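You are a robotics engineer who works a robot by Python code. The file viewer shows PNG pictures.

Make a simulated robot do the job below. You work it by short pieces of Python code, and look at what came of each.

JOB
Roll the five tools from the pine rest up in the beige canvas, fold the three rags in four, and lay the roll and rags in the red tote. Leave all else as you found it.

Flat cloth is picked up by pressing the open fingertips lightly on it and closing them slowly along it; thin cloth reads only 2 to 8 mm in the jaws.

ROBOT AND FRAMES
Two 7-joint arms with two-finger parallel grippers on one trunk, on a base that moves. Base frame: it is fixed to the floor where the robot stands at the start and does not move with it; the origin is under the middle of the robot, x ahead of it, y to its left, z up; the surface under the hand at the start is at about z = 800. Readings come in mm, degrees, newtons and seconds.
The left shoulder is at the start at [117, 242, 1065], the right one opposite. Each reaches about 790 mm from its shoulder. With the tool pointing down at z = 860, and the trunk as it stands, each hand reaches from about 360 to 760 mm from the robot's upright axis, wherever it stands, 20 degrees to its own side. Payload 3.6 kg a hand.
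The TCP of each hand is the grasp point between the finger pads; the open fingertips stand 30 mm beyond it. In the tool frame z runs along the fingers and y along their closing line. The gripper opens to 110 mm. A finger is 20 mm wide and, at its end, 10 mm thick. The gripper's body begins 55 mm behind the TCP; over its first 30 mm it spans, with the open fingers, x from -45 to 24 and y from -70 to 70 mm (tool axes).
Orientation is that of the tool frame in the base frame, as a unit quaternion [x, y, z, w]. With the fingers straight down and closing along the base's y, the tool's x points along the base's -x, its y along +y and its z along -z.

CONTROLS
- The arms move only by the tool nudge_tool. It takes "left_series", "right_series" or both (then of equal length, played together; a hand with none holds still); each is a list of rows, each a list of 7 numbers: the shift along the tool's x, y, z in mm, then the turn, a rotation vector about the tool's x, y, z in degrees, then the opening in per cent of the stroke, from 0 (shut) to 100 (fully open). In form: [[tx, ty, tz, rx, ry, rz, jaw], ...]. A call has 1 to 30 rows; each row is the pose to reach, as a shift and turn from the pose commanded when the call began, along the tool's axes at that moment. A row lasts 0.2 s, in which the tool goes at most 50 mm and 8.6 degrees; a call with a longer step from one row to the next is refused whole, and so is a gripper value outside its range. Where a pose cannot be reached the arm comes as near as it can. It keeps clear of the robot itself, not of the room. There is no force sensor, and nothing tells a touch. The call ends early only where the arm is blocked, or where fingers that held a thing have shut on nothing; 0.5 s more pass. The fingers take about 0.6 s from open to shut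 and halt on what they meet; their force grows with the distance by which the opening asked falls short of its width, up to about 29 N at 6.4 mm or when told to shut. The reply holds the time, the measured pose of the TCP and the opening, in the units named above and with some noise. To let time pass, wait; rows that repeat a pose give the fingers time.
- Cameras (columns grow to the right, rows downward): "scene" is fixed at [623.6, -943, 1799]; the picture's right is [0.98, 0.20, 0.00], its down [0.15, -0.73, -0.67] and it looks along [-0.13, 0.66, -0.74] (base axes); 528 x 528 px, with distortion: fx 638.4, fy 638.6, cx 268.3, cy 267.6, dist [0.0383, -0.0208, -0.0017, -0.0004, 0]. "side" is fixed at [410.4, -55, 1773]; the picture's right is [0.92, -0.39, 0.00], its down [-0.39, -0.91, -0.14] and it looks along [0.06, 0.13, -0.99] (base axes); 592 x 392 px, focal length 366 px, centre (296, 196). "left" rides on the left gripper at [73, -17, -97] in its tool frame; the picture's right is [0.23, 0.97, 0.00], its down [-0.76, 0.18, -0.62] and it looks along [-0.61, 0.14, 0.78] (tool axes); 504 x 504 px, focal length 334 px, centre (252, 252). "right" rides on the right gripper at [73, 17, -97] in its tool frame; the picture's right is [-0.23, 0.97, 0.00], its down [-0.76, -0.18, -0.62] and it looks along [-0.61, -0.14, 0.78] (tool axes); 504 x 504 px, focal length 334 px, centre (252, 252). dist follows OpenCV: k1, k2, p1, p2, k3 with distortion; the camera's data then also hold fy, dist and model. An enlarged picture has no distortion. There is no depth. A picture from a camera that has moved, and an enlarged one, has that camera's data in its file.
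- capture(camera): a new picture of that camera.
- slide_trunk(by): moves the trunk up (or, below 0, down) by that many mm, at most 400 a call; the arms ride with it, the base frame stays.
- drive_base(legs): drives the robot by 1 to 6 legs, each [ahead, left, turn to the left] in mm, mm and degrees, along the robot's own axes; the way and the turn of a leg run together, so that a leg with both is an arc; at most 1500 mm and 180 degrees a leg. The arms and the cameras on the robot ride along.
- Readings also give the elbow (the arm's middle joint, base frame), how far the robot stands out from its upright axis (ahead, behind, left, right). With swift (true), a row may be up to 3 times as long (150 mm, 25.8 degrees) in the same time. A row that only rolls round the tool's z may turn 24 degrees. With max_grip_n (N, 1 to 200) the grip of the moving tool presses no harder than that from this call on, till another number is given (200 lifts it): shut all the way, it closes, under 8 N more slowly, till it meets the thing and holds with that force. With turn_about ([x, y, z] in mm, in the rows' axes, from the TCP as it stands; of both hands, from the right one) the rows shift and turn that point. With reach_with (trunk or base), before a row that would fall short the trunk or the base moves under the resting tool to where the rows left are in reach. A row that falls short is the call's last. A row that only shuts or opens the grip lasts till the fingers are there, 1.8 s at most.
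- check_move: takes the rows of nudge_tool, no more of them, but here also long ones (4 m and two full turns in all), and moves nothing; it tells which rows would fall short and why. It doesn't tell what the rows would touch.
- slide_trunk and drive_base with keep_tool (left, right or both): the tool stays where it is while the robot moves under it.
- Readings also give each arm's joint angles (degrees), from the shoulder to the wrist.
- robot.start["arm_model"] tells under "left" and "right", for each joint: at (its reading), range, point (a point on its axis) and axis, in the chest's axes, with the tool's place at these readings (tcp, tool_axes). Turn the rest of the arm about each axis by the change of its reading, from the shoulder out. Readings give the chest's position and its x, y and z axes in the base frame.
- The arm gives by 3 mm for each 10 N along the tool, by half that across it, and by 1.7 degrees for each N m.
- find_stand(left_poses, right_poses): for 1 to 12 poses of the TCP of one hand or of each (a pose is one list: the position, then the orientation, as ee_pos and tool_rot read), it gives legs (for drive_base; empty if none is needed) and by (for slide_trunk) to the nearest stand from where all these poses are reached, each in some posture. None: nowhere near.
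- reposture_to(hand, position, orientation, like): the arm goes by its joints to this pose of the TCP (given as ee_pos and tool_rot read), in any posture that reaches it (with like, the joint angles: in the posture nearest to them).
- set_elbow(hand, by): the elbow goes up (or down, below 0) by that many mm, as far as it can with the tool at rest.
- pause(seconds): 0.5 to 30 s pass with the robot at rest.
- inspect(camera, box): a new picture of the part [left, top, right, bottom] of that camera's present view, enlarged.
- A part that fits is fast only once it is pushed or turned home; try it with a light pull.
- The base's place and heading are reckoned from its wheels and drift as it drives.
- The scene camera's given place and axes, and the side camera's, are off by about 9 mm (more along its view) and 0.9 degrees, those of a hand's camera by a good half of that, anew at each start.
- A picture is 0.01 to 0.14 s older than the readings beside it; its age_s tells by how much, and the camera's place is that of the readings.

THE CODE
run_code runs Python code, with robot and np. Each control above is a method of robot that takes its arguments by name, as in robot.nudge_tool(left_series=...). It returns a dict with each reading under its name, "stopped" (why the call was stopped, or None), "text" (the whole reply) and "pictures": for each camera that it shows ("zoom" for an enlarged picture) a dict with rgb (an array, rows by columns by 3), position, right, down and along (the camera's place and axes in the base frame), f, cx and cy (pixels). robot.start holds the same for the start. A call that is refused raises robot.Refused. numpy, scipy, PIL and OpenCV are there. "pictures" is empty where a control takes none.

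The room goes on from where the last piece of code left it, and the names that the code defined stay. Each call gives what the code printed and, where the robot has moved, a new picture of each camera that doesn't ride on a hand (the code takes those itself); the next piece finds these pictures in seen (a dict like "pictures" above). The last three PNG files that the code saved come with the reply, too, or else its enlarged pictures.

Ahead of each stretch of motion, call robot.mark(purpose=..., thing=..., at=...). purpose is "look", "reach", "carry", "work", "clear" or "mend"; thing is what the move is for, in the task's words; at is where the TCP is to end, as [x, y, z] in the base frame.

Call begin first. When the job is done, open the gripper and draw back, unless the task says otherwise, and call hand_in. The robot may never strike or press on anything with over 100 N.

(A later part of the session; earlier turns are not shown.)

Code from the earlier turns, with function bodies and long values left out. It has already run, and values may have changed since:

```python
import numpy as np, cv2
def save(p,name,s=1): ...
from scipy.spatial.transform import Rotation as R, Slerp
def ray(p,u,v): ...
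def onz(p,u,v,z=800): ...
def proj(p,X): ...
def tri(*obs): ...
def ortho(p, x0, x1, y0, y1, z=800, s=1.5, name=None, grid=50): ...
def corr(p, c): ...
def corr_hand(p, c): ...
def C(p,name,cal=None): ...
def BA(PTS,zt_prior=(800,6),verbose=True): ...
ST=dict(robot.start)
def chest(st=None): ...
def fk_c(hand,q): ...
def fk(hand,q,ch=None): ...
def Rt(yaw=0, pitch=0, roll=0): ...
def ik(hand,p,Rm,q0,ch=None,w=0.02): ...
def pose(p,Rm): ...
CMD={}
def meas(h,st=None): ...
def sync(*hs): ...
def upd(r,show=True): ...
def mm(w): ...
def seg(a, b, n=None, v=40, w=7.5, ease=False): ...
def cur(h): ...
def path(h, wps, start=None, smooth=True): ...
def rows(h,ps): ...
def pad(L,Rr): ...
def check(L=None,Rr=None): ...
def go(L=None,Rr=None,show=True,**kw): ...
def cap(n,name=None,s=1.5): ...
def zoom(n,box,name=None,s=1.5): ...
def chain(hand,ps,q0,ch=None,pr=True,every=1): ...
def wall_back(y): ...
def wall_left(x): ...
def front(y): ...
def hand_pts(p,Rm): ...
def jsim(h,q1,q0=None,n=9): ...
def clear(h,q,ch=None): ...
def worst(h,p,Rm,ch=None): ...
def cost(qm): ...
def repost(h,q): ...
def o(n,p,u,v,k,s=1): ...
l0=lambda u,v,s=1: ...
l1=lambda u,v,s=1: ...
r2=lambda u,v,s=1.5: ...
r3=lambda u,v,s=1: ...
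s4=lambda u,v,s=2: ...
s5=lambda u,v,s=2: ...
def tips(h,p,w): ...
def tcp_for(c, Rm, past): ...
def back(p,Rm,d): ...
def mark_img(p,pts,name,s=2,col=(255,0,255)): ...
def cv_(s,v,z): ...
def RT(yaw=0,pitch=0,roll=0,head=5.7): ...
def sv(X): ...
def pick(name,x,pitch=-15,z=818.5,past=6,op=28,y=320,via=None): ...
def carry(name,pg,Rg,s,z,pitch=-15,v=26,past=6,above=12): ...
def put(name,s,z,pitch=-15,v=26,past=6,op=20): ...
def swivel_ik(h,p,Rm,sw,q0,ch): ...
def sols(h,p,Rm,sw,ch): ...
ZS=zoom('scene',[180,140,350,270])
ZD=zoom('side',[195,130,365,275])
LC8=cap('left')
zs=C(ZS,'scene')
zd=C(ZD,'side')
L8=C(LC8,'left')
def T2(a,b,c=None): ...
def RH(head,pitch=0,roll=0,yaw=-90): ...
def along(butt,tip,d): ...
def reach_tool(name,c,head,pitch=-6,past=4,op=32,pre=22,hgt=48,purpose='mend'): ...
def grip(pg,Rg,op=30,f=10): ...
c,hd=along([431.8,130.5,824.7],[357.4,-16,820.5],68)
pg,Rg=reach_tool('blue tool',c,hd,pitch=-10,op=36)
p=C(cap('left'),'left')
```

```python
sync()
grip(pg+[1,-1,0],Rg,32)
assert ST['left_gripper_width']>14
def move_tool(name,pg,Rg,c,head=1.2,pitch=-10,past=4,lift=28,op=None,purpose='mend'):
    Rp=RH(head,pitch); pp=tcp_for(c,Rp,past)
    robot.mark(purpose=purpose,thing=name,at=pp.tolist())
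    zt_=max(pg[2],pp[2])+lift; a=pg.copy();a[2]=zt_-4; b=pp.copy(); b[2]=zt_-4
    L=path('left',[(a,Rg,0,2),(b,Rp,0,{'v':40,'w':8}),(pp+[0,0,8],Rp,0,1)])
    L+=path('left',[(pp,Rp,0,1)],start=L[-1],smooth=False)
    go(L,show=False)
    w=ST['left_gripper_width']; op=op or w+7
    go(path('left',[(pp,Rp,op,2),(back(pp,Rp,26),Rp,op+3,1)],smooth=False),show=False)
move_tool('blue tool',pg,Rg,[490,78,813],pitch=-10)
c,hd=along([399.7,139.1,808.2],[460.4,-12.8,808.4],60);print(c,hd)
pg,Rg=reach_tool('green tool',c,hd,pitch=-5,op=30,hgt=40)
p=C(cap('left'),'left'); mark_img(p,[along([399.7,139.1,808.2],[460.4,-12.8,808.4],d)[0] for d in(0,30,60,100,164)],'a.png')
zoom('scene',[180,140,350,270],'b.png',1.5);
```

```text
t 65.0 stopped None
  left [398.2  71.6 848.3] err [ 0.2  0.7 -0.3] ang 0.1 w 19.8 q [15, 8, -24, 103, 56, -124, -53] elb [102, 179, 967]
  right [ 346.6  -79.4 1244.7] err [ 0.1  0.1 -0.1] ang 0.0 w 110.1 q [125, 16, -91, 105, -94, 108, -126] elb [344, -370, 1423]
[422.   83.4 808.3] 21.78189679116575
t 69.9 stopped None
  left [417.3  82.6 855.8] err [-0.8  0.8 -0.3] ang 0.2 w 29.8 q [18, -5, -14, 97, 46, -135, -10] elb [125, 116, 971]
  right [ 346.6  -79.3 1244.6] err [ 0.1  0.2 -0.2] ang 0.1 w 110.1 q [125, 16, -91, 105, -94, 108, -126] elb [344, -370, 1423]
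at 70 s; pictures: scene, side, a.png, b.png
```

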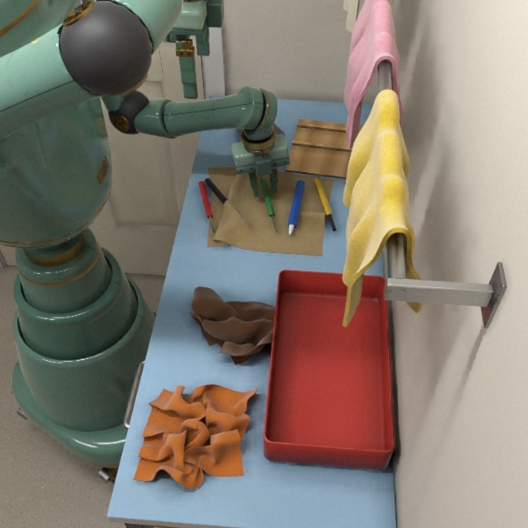

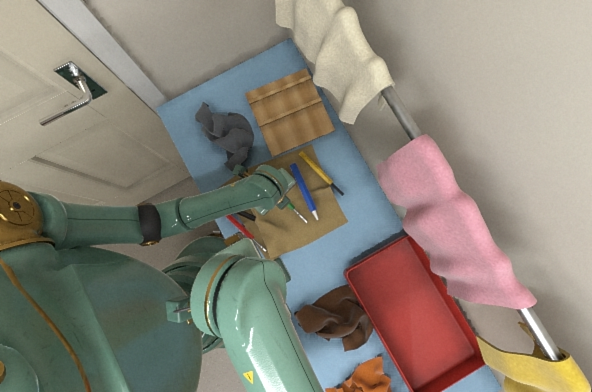

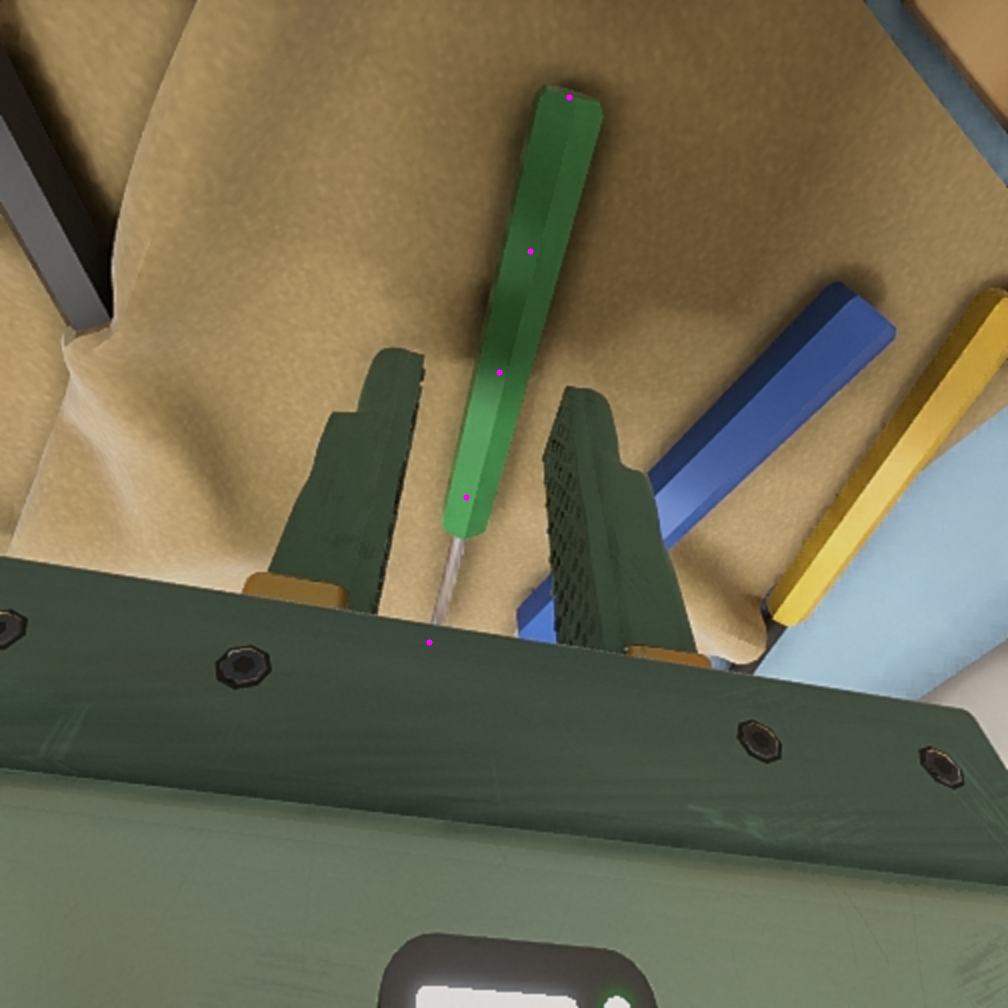

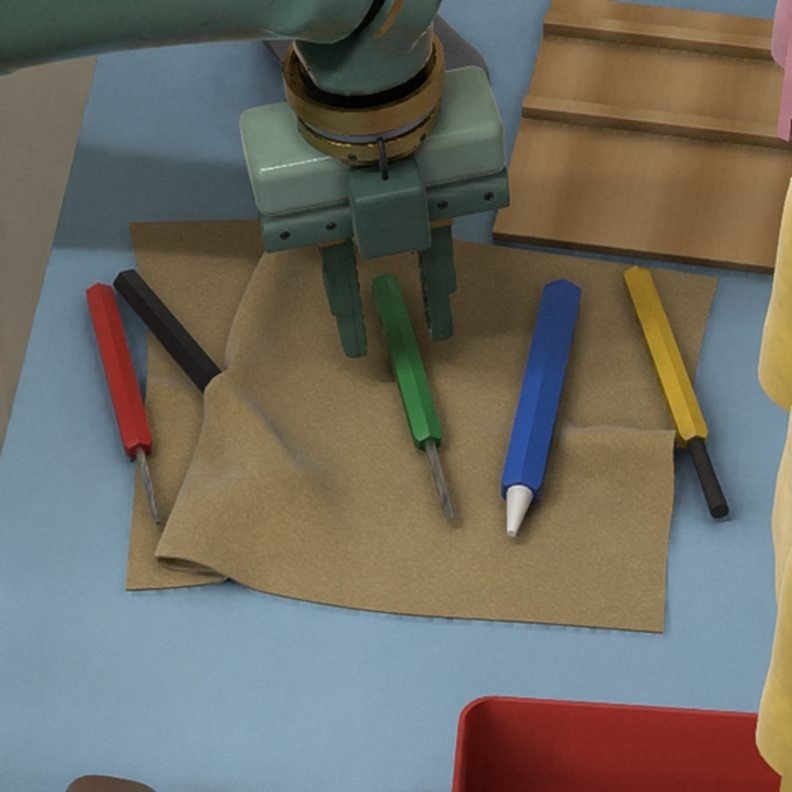

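```python
zd=C(zoom('side',[195,130,365,275]),'side')
grip(pg+[.7,0,0],Rg,28)
assert ST['left_gripper_width']>10
move_tool('green tool',pg,Rg,[470,83,818],pitch=-22,lift=22)
c,hd=along([520.2,168.7,808.6],[581.1,17.5,805.1],62);print(c,hd)
pg,Rg=reach_tool('yellow tool',c,hd,pitch=-8,op=28,hgt=40)
p=C(cap('left'),'left'); mark_img(p,[along([520.2,168.7,808.6],[581.1,17.5,805.1],d)[0] for d in(0,30,60,100,164)],'a.png')
zoom('scene',[180,140,350,270],'b.png',1.5);
```

```text
t 72.2 stopped None
  left [420.5  82.6 833.8] err [-0.1  0.1 -0.4] ang 0.2 w 14.1 q [18, -3, -16, 93, 44, -128, -12] elb [125, 128, 971]
  right [ 346.6  -79.4 1244.7] err [ 0.1  0.1 -0.1] ang 0.0 w 110.1 q [125, 16, -91, 105, -94, 108, -126] elb [344, -370, 1423]
[543.4 111.2 807.3] 21.938480467706462
t 77.9 stopped None
  left [536.8 109.1 855. ] err [-0.4  0.4  0.2] ang 0.2 w 28.2 q [40, -1, -18, 65, 42, -112, -20] elb [228, 149, 1029]
  right [ 346.7  -79.4 1244.7] err [ 0.2  0.1 -0.1] ang 0.0 w 110.1 q [125, 16, -91, 105, -94, 108, -126] elb [344, -370, 1423]
at 78 s; pictures: scene, side, a.png, b.png
```

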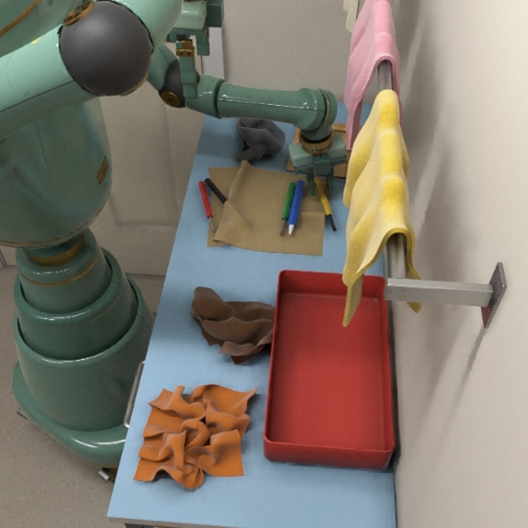

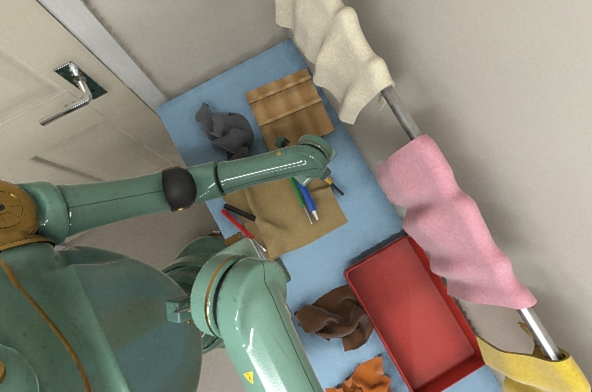

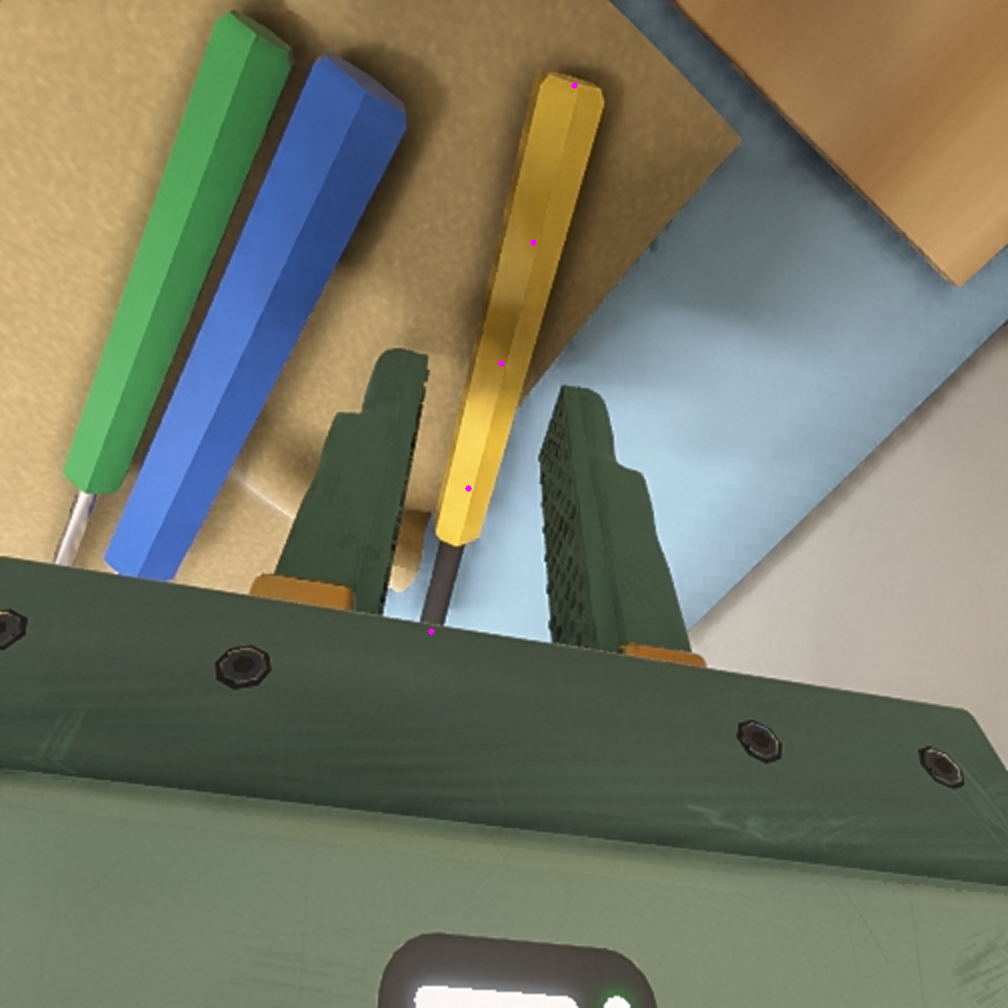

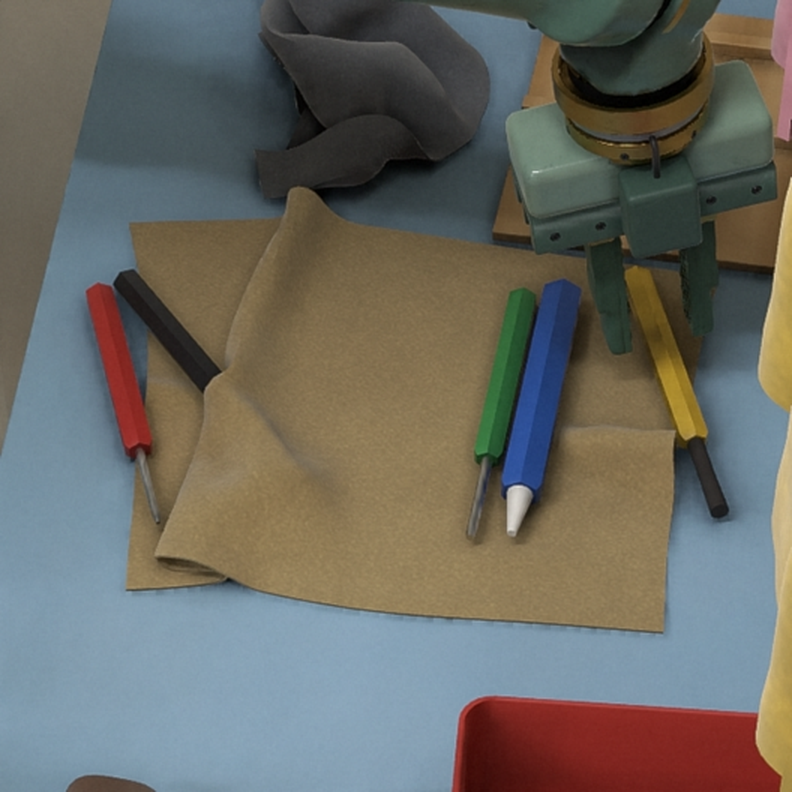

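```python
grip(pg+[.7,0,0.5],Rg,26)
assert ST['left_gripper_width']>10
move_tool('yellow tool',pg,Rg,[455,81,816.5],pitch=-22,lift=34)
c,hd=along([264.8,102.4,809.5],[330.9,-41.4,809],72);print(c,hd)
pg,Rg=reach_tool('red tool',c,hd,pitch=-8,op=26,hgt=48,pre=24)
p=C(cap('left'),'left'); mark_img(p,[along([264.8,102.4,809.5],[330.9,-41.4,809],d)[0] for d in(0,30,72,100,160)],'a.png')
zoom('scene',[180,140,350,270],'b.png',1.5);
```

```text
t 80.1 stopped None
  left [539.7 111.  833.1] err [-1.   1.1 -0.4] ang 0.4 w 14.1 q [41, 0, -20, 59, 41, -106, -23] elb [231, 152, 1032]
  right [ 346.7  -79.4 1244.7] err [ 0.2  0.1 -0.1] ang 0.0 w 110.1 q [125, 16, -91, 105, -94, 108, -126] elb [344, -370, 1423]
[294.9  37.  809.3] 24.68664318629724
t 85.5 stopped None
  left [287.6  33.9 859.2] err [-0.9 -0.2  0.4] ang 0.2 w 26.9 q [-3, 0, -29, 121, 43, -139, 7] elb [8, 123, 955]
  right [ 346.5  -79.6 1244.7] err [ 0.  -0.1 -0.1] ang 0.0 w 110.1 q [125, 16, -91, 105, -94, 108, -126] elb [344, -370, 1423]
at 86 s; pictures: scene, side, a.png, b.png
```

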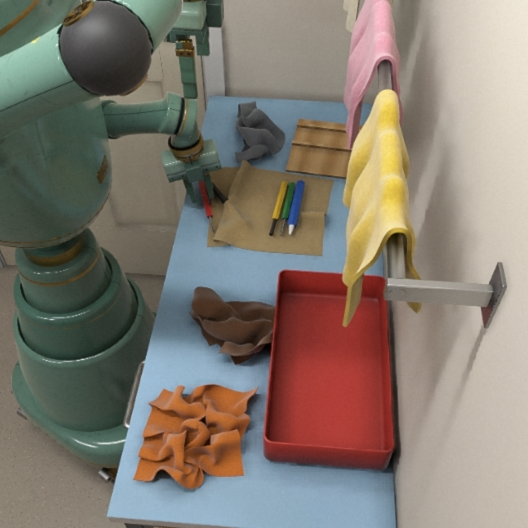

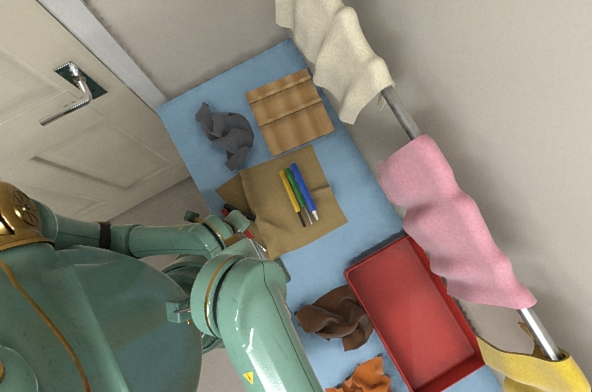

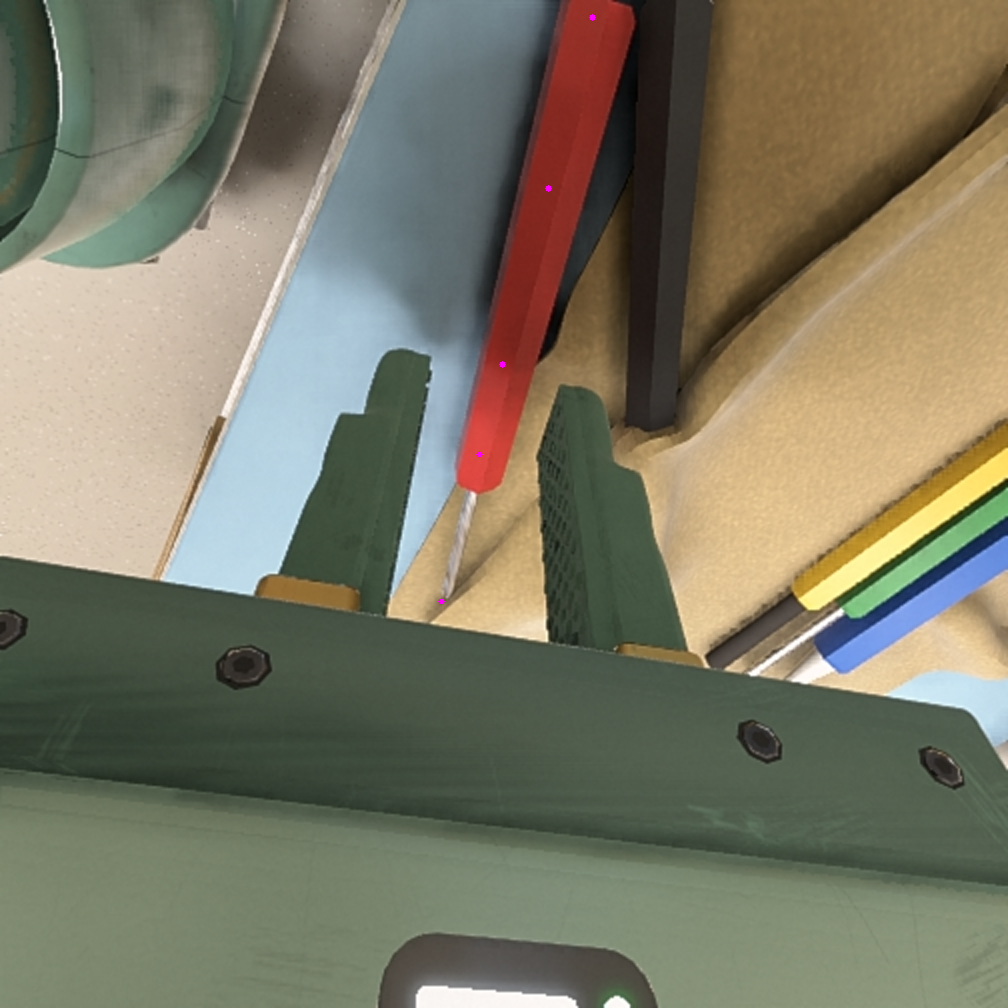

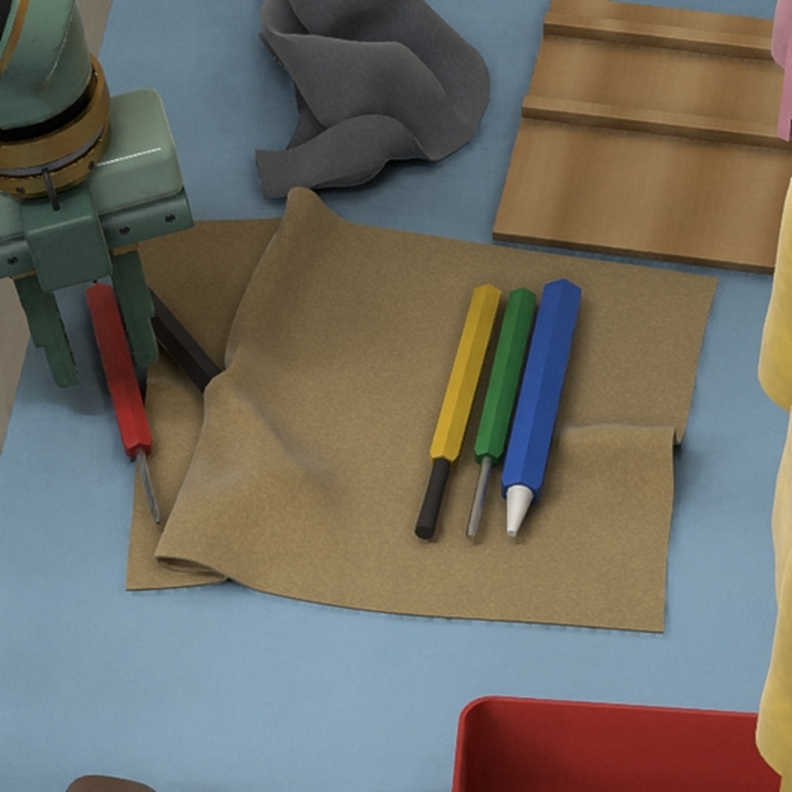

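```python
grip(pg+[1,0,0.5],Rg,25)
assert ST['left_gripper_width']>10
robot.mark(purpose='mend',thing='red tool',at=[430,72,840])
go(path('left',[(pg+[-5,-4,14],Rg,0,1),(pg+[0,0,38],Rg,0,1)]))
zoom('scene',[180,140,350,270],'b.png',1.5)
zd=C(zoom('side',[195,130,365,275]),'side');ortho(zd,240,600,-100,200,z=809,s=2.6,name='a.png',grid=20);
```

```text
t 88.0 stopped None
  left [291.4  35.8 835.8] err [-1.2  0.3  0.3] ang 0.2 w 13.4 q [-2, 3, -31, 117, 41, -132, 6] elb [12, 143, 955]
  right [ 346.5  -79.4 1244.7] err [ 0.   0.1 -0.1] ang 0.0 w 110.1 q [125, 16, -91, 105, -94, 108, -126] elb [344, -370, 1423]
t 88.9 stopped None
  left [290.5  36.2 873.8] err [-1.1  0.7  0.8] ang 0.3 w 13.4 q [-3, -2, -28, 123, 47, -146, 9] elb [13, 115, 955]
  right [ 346.7  -79.3 1244.5] err [ 0.2  0.2 -0.3] ang 0.0 w 110.1 q [125, 16, -91, 105, -94, 108, -126] elb [344, -370, 1423]
at 89 s; pictures: scene, side, b.png, a.png
```

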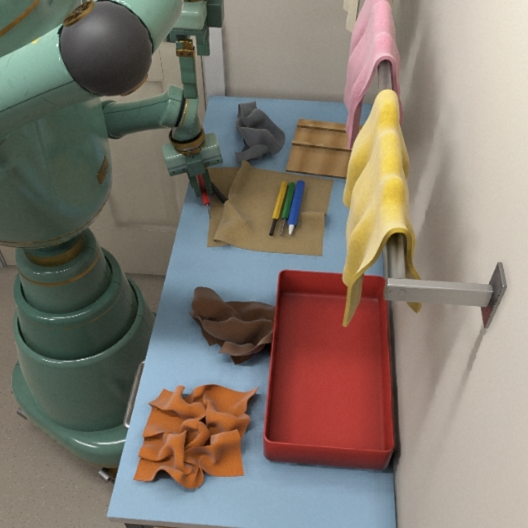

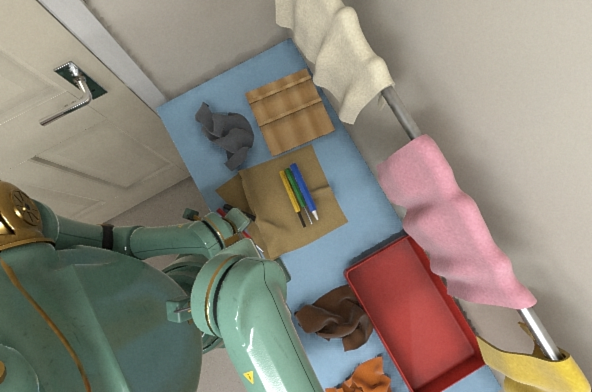

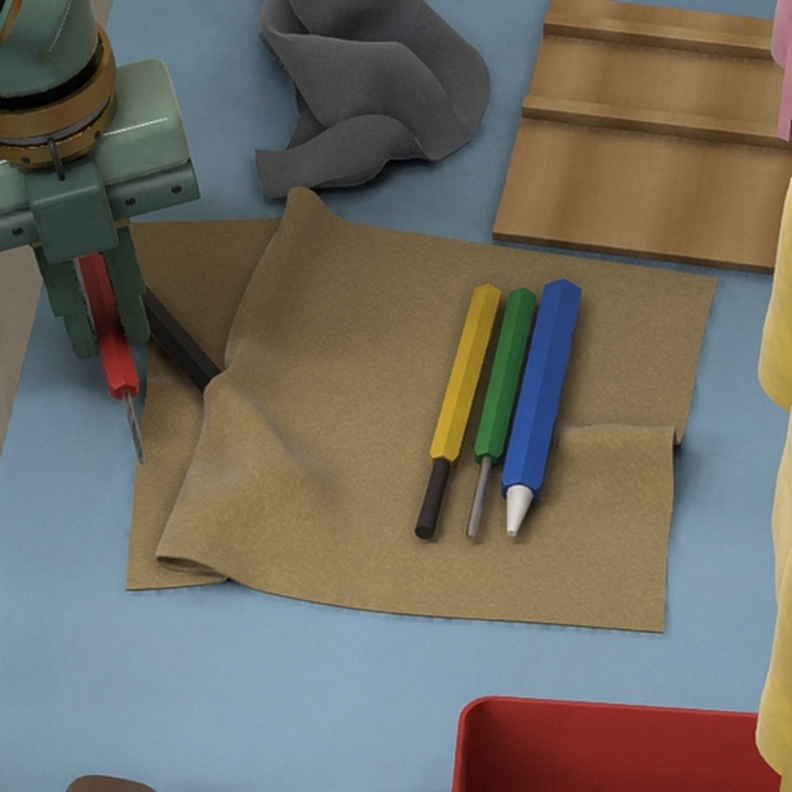

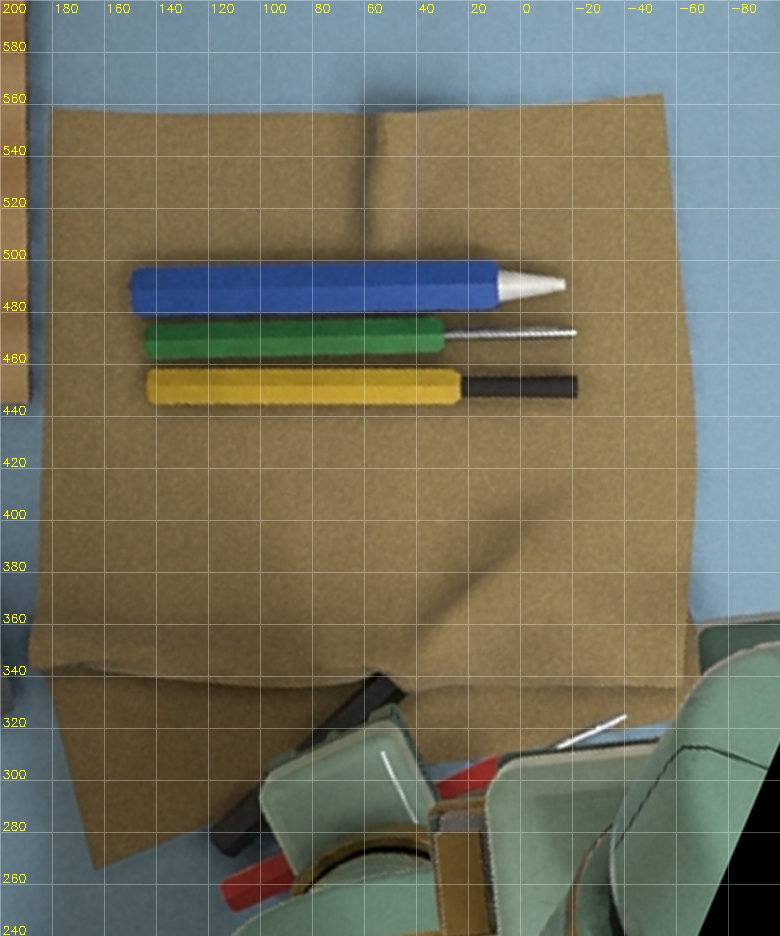

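```python
Rp=RH(1.2,-22); pp=tcp_for([439,71,816.5],Rp,4)
L=path('left',[(pp+[-10,0,26],Rp,0,{'v':40,'w':8}),(pp+[0,0,8],Rp,0,1)]); L+=path('left',[(pp,Rp,0,1)],start=L[-1],smooth=False)
go(L,show=False)
go(path('left',[(pp,Rp,20,2),(back(pp,Rp,26),Rp,24,1)],smooth=False),show=False)
ZS=zoom('scene',[190,165,260,235],'a.png',1.6); ZD=zoom('side',[210,185,280,255],'b.png',1.6); LC9=cap('left','c.png',1.6)
```

```text
at 92 s; pictures: scene, side, a.png, b.png, c.png
```

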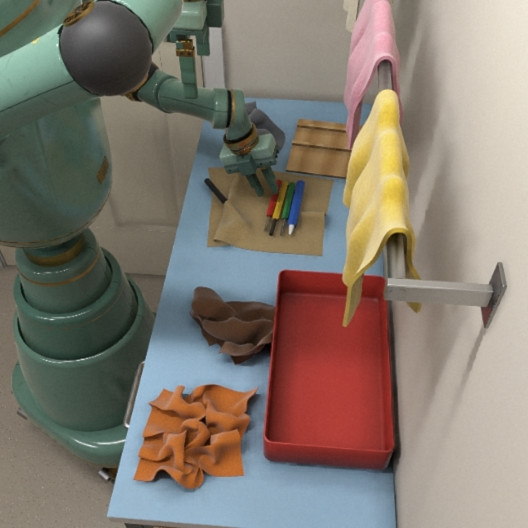

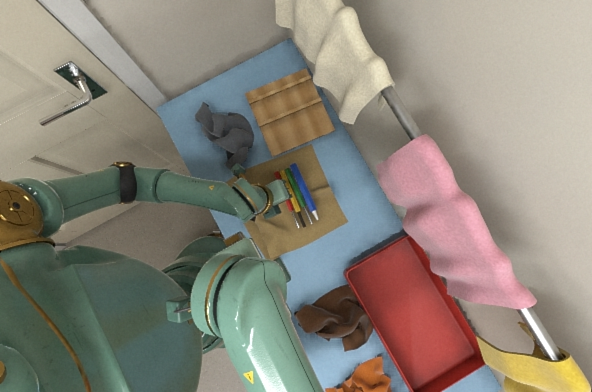

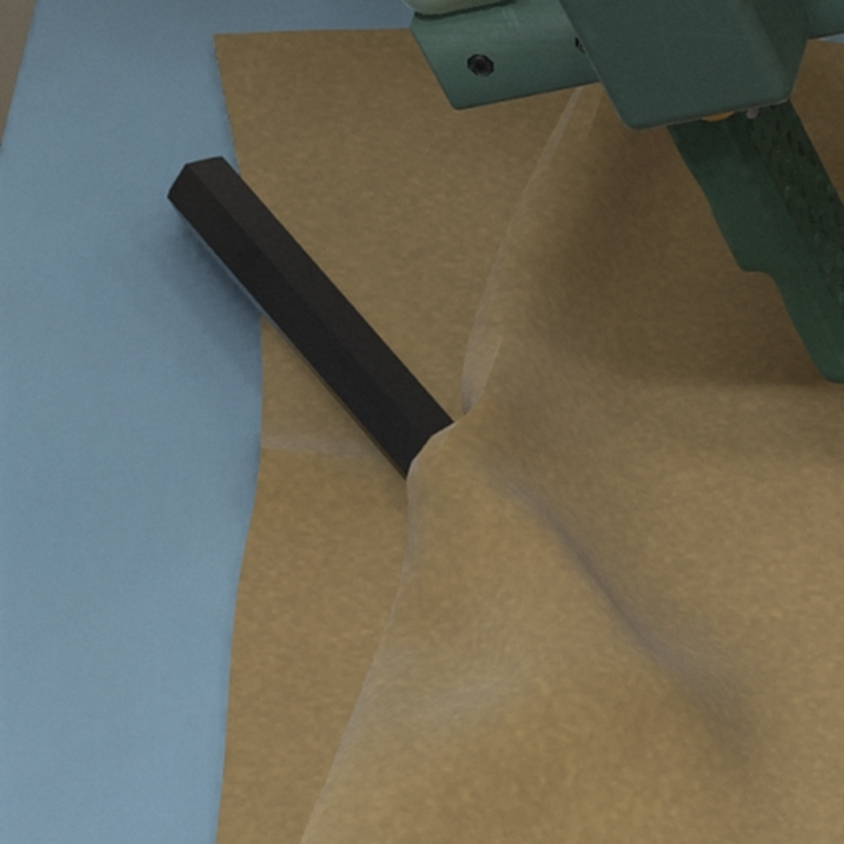

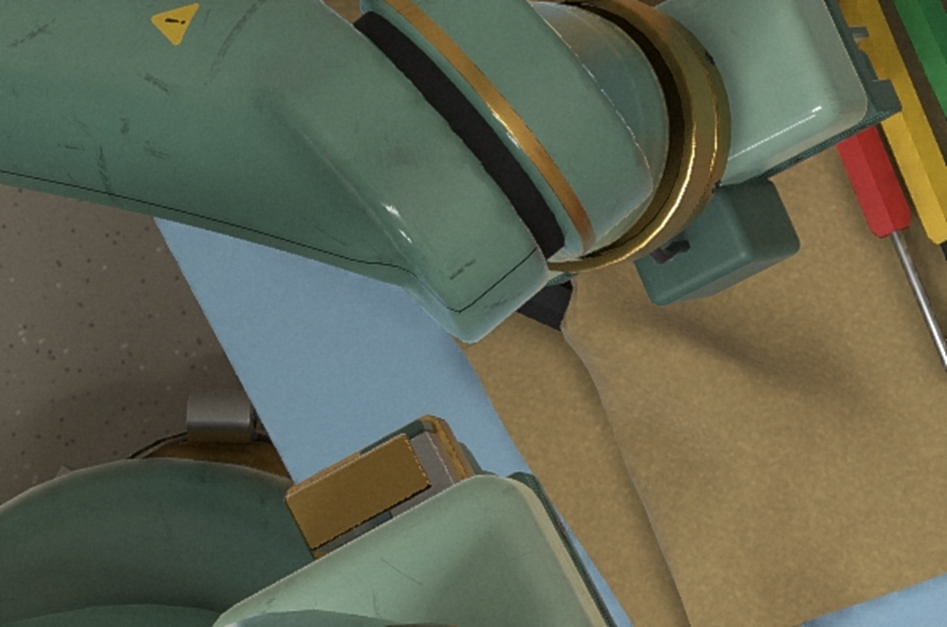

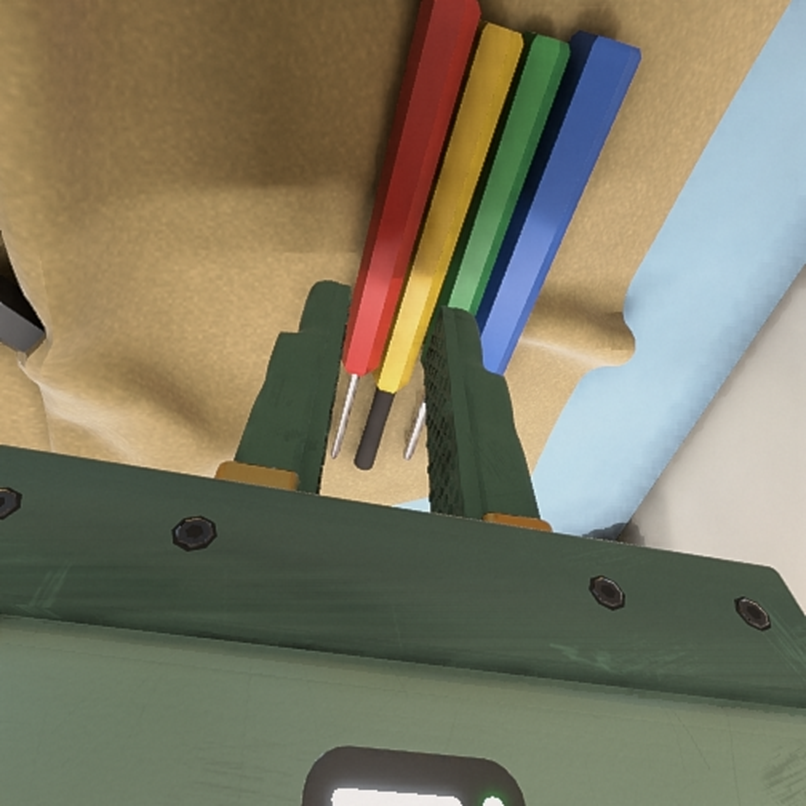

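```python
BB=[272.7,109.7,819.8];BT=[336.7,48.7,812.2]
c,hd=along(BB,BT,45);print(c,hd)
pg,Rg=reach_tool('black tool',c,hd,pitch=-6,op=28,hgt=46,pre=24,past=5)
p=C(cap('left'),'left'); mark_img(p,[along(BB,BT,d)[0] for d in(0,20,45,70,88)],'a.png')
```

```text
[305.2  78.8 815.9] 46.3748347805694
t 95.0 stopped None
  left [300.6  75.1 864.8] err [-1.   0.   0.1] ang 0.3 w 26.6 q [32, 35, -64, 121, 79, -126, 64] elb [142, 310, 1031]
  right [ 346.6  -79.4 1244.7] err [ 0.1  0.1 -0.1] ang 0.0 w 110.1 q [125, 16, -91, 105, -94, 108, -126] elb [344, -370, 1423]
at 95 s; pictures: scene, side, a.png
```

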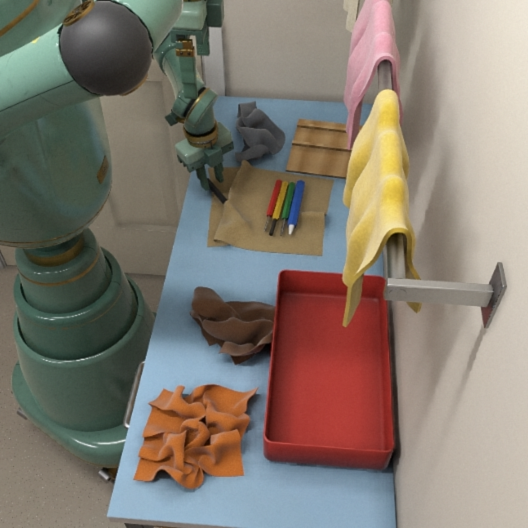

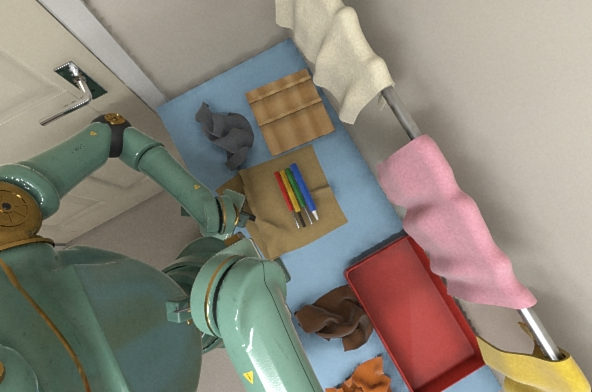

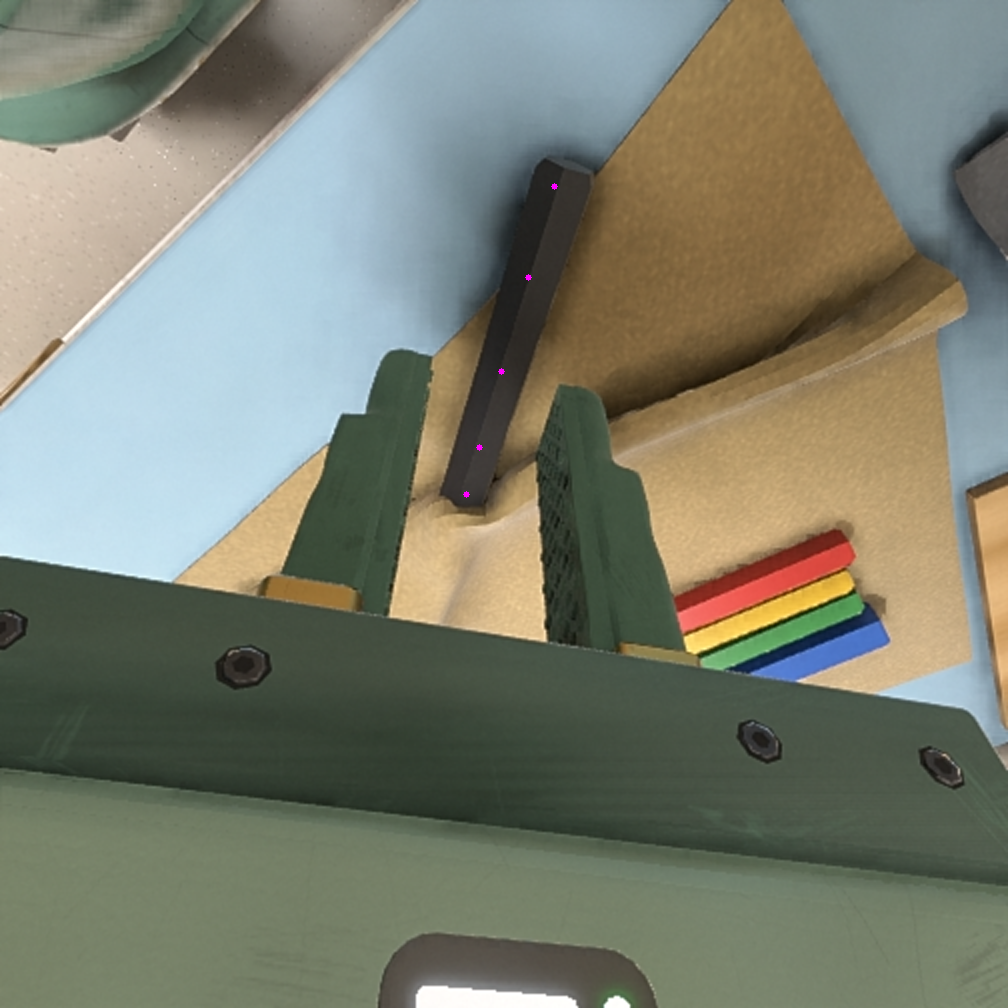

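```python
def handle_clr(h,q):
    pts=fk(h,q)[2]; seg_=[pts[1]+t*(pts[3]-pts[1]) for t in np.linspace(0,1,8)]+[pts[3]+t*(pts[5]-pts[3]) for t in np.linspace(0,1,8)]
    H=np.array([[x,405+(x+2)*.105,1021] for x in np.linspace(-2,113,8)])
    return min(np.linalg.norm(H-s_,axis=1).min() for s_ in seg_)-10-55
grip(pg+[1,1,0],Rg,26,f=12)
ax=(np.array(BB)-BT);ax/=np.linalg.norm(ax)
pg=CMD['left'][0]
L=path('left',[(pg+ax*45,Rg,0,4),(pg+ax*90,Rg,0,4)],smooth=False)
for q in chain('left',L,ST['left_joint angles'],every=3)[::3]: print(round(handle_clr('left',q)))
check(L)
```

```text
t 97.4 stopped None
  left [303.5  78.6 842.5] err [-0.9  0.7  1.7] ang 0.2 w 0.0 q [30, 34, -64, 117, 73, -120, 58] elb [134, 308, 1027]
  right [ 346.3  -79.4 1244.7] err [-0.2  0.1 -0.1] ang 0.0 w 110.1 q [125, 16, -91, 105, -94, 108, -126] elb [344, -370, 1423]
[296, 86, 842] e0.0 [29, 36, -64, 118, 72, -119, 57] elb [127, 315, 1029] wr [283, 71, 1031]
[272, 109, 845] e0.0 [26, 42, -63, 124, 71, -117, 57] elb [105, 340, 1040] wr [258, 94, 1034]
[248, 132, 848] e0.0 [23, 48, -62, 129, 68, -113, 55] elb [83, 364, 1056] wr [234, 118, 1037]
[239, 140, 849] e0.0 [21, 51, -62, 130, 67, -112, 55] elb [76, 372, 1063] wr [226, 125, 1038]
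38
13
-4
check: every row is in reach
at 97 s; pictures: scene, side
```

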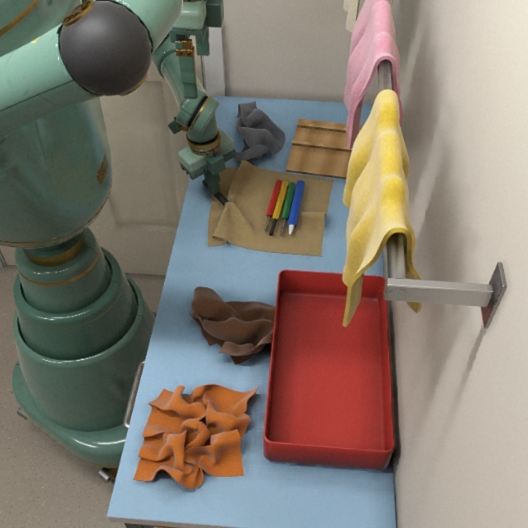

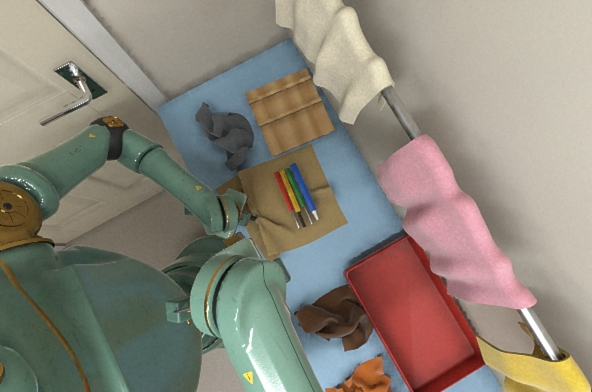

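```python
LC10=cap('left','a.png',2); ZS=zoom('scene',[190,155,260,225],'b.png',1.6); zoom('side',[215,180,285,250],'c.png',1.4);
```

```text
at 97 s; pictures: a.png, b.png, c.png
```

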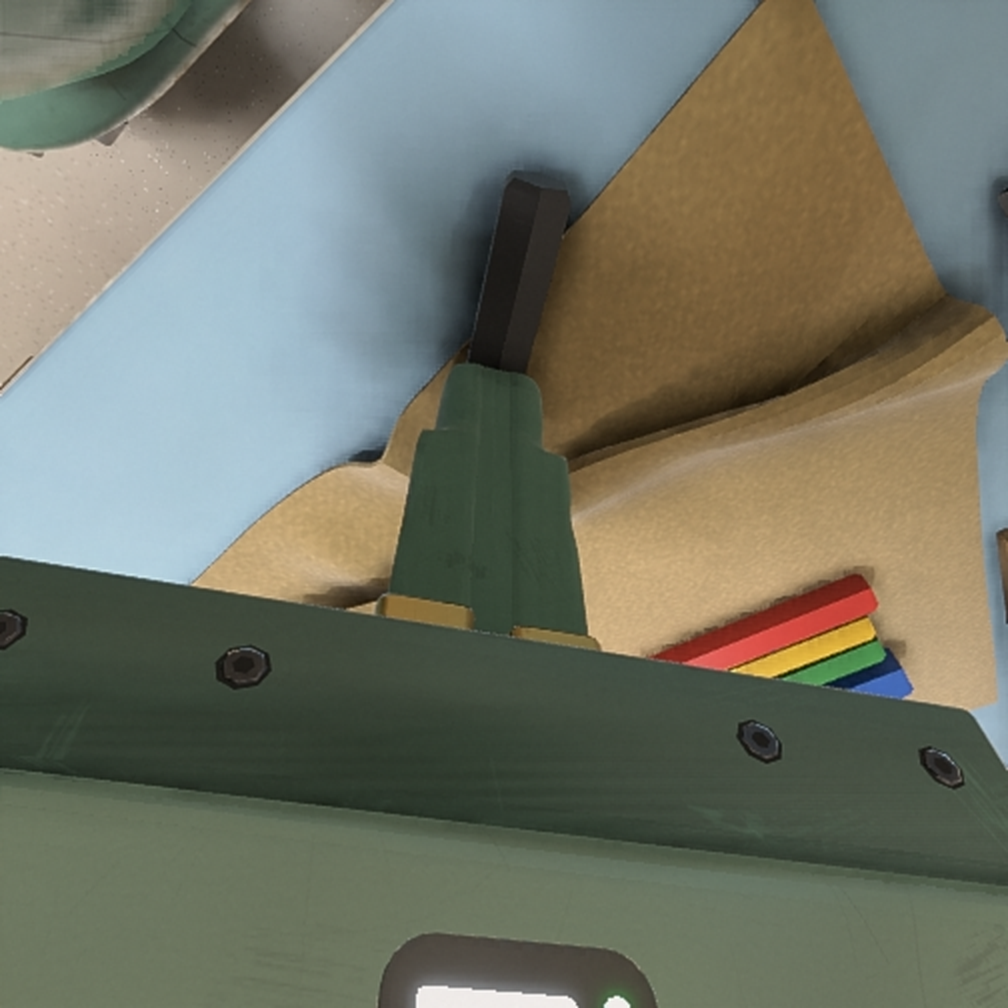

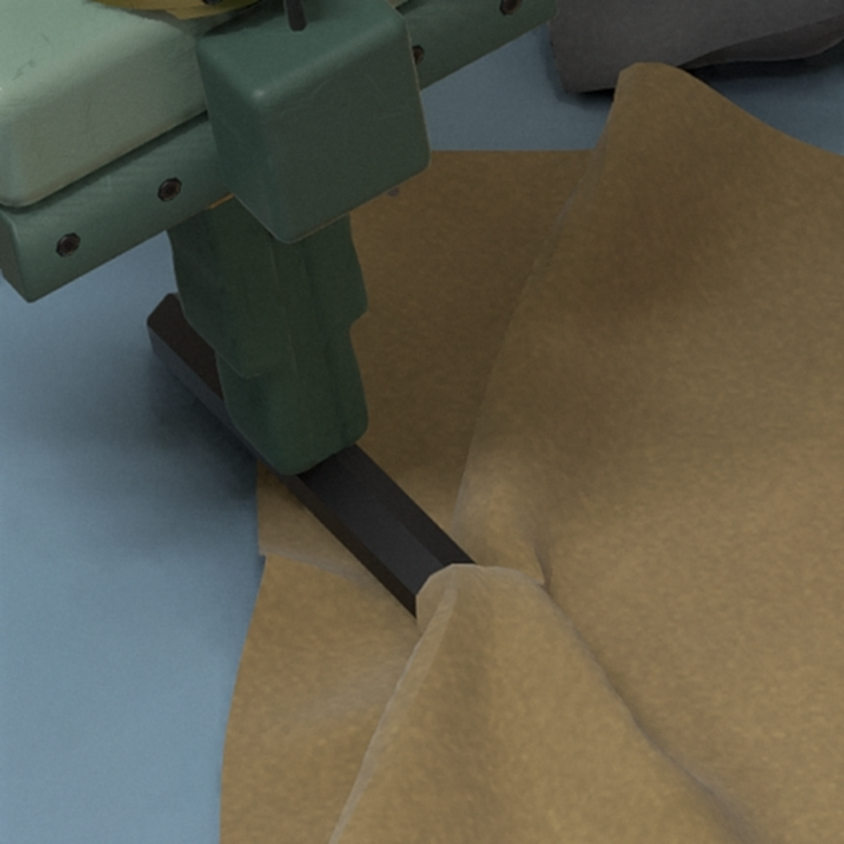

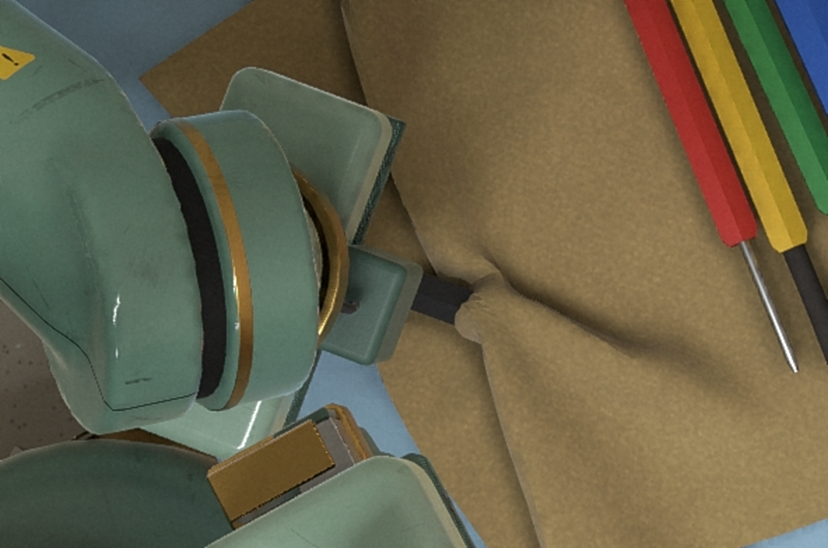

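```python
L10=C(LC10,'left'); print(onz(L10,537/2,184/2,806.5),onz(L10,502/2,365/2,806.5))
robot.mark(purpose='mend',thing='black tool',at=(pg+[0,0,-8]).tolist())
go(path('left',[(pg+[0,0,3],Rg,27,2),(pg+[0,0,-7.5],Rg,27,2)],smooth=False))
go(path('left',[(None,None,0,1)]),max_grip_n=12)
r=robot.set_elbow(hand='left',by=-40); upd(r)
cap('left','a.png',1.5); zoom('scene',[190,155,260,225],'b.png',1.4);
```

```text
[270.4 110.8 806.5] [299.7  85.9 806.5]
t 98.6 stopped None
  left [303.5  78.1 833.8] err [-0.9  0.2  0.5] ang 0.3 w 26.9 q [29, 34, -64, 116, 71, -118, 56] elb [132, 306, 1025]
  right [ 346.5  -79.4 1244.8] err [0.  0.1 0. ] ang 0.0 w 110.1 q [125, 16, -91, 105, -94, 108, -126] elb [344, -370, 1423]
t 99.7 stopped None
  left [303.6  78.6 833.6] err [-0.8  0.7  0.3] ang 0.4 w 14.1 q [29, 34, -64, 116, 71, -118, 56] elb [132, 307, 1025]
  right [ 346.5  -79.3 1244.7] err [ 0.   0.2 -0.1] ang 0.0 w 110.1 q [125, 16, -91, 105, -94, 108, -126] elb [344, -370, 1423]
t 100.7 stopped None
  left [303.9  78.4 833.8] err [-0.5  0.5  0.5] ang 0.4 w 14.1 q [16, 26, -47, 116, 67, -129, 49] elb [87, 267, 988]
  right [ 346.7  -79.3 1244.7] err [ 0.2  0.2 -0.1] ang 0.0 w 110.1 q [125, 16, -91, 105, -94, 108, -126] elb [344, -370, 1423]
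at 101 s; pictures: scene, side, a.png, b.png
```

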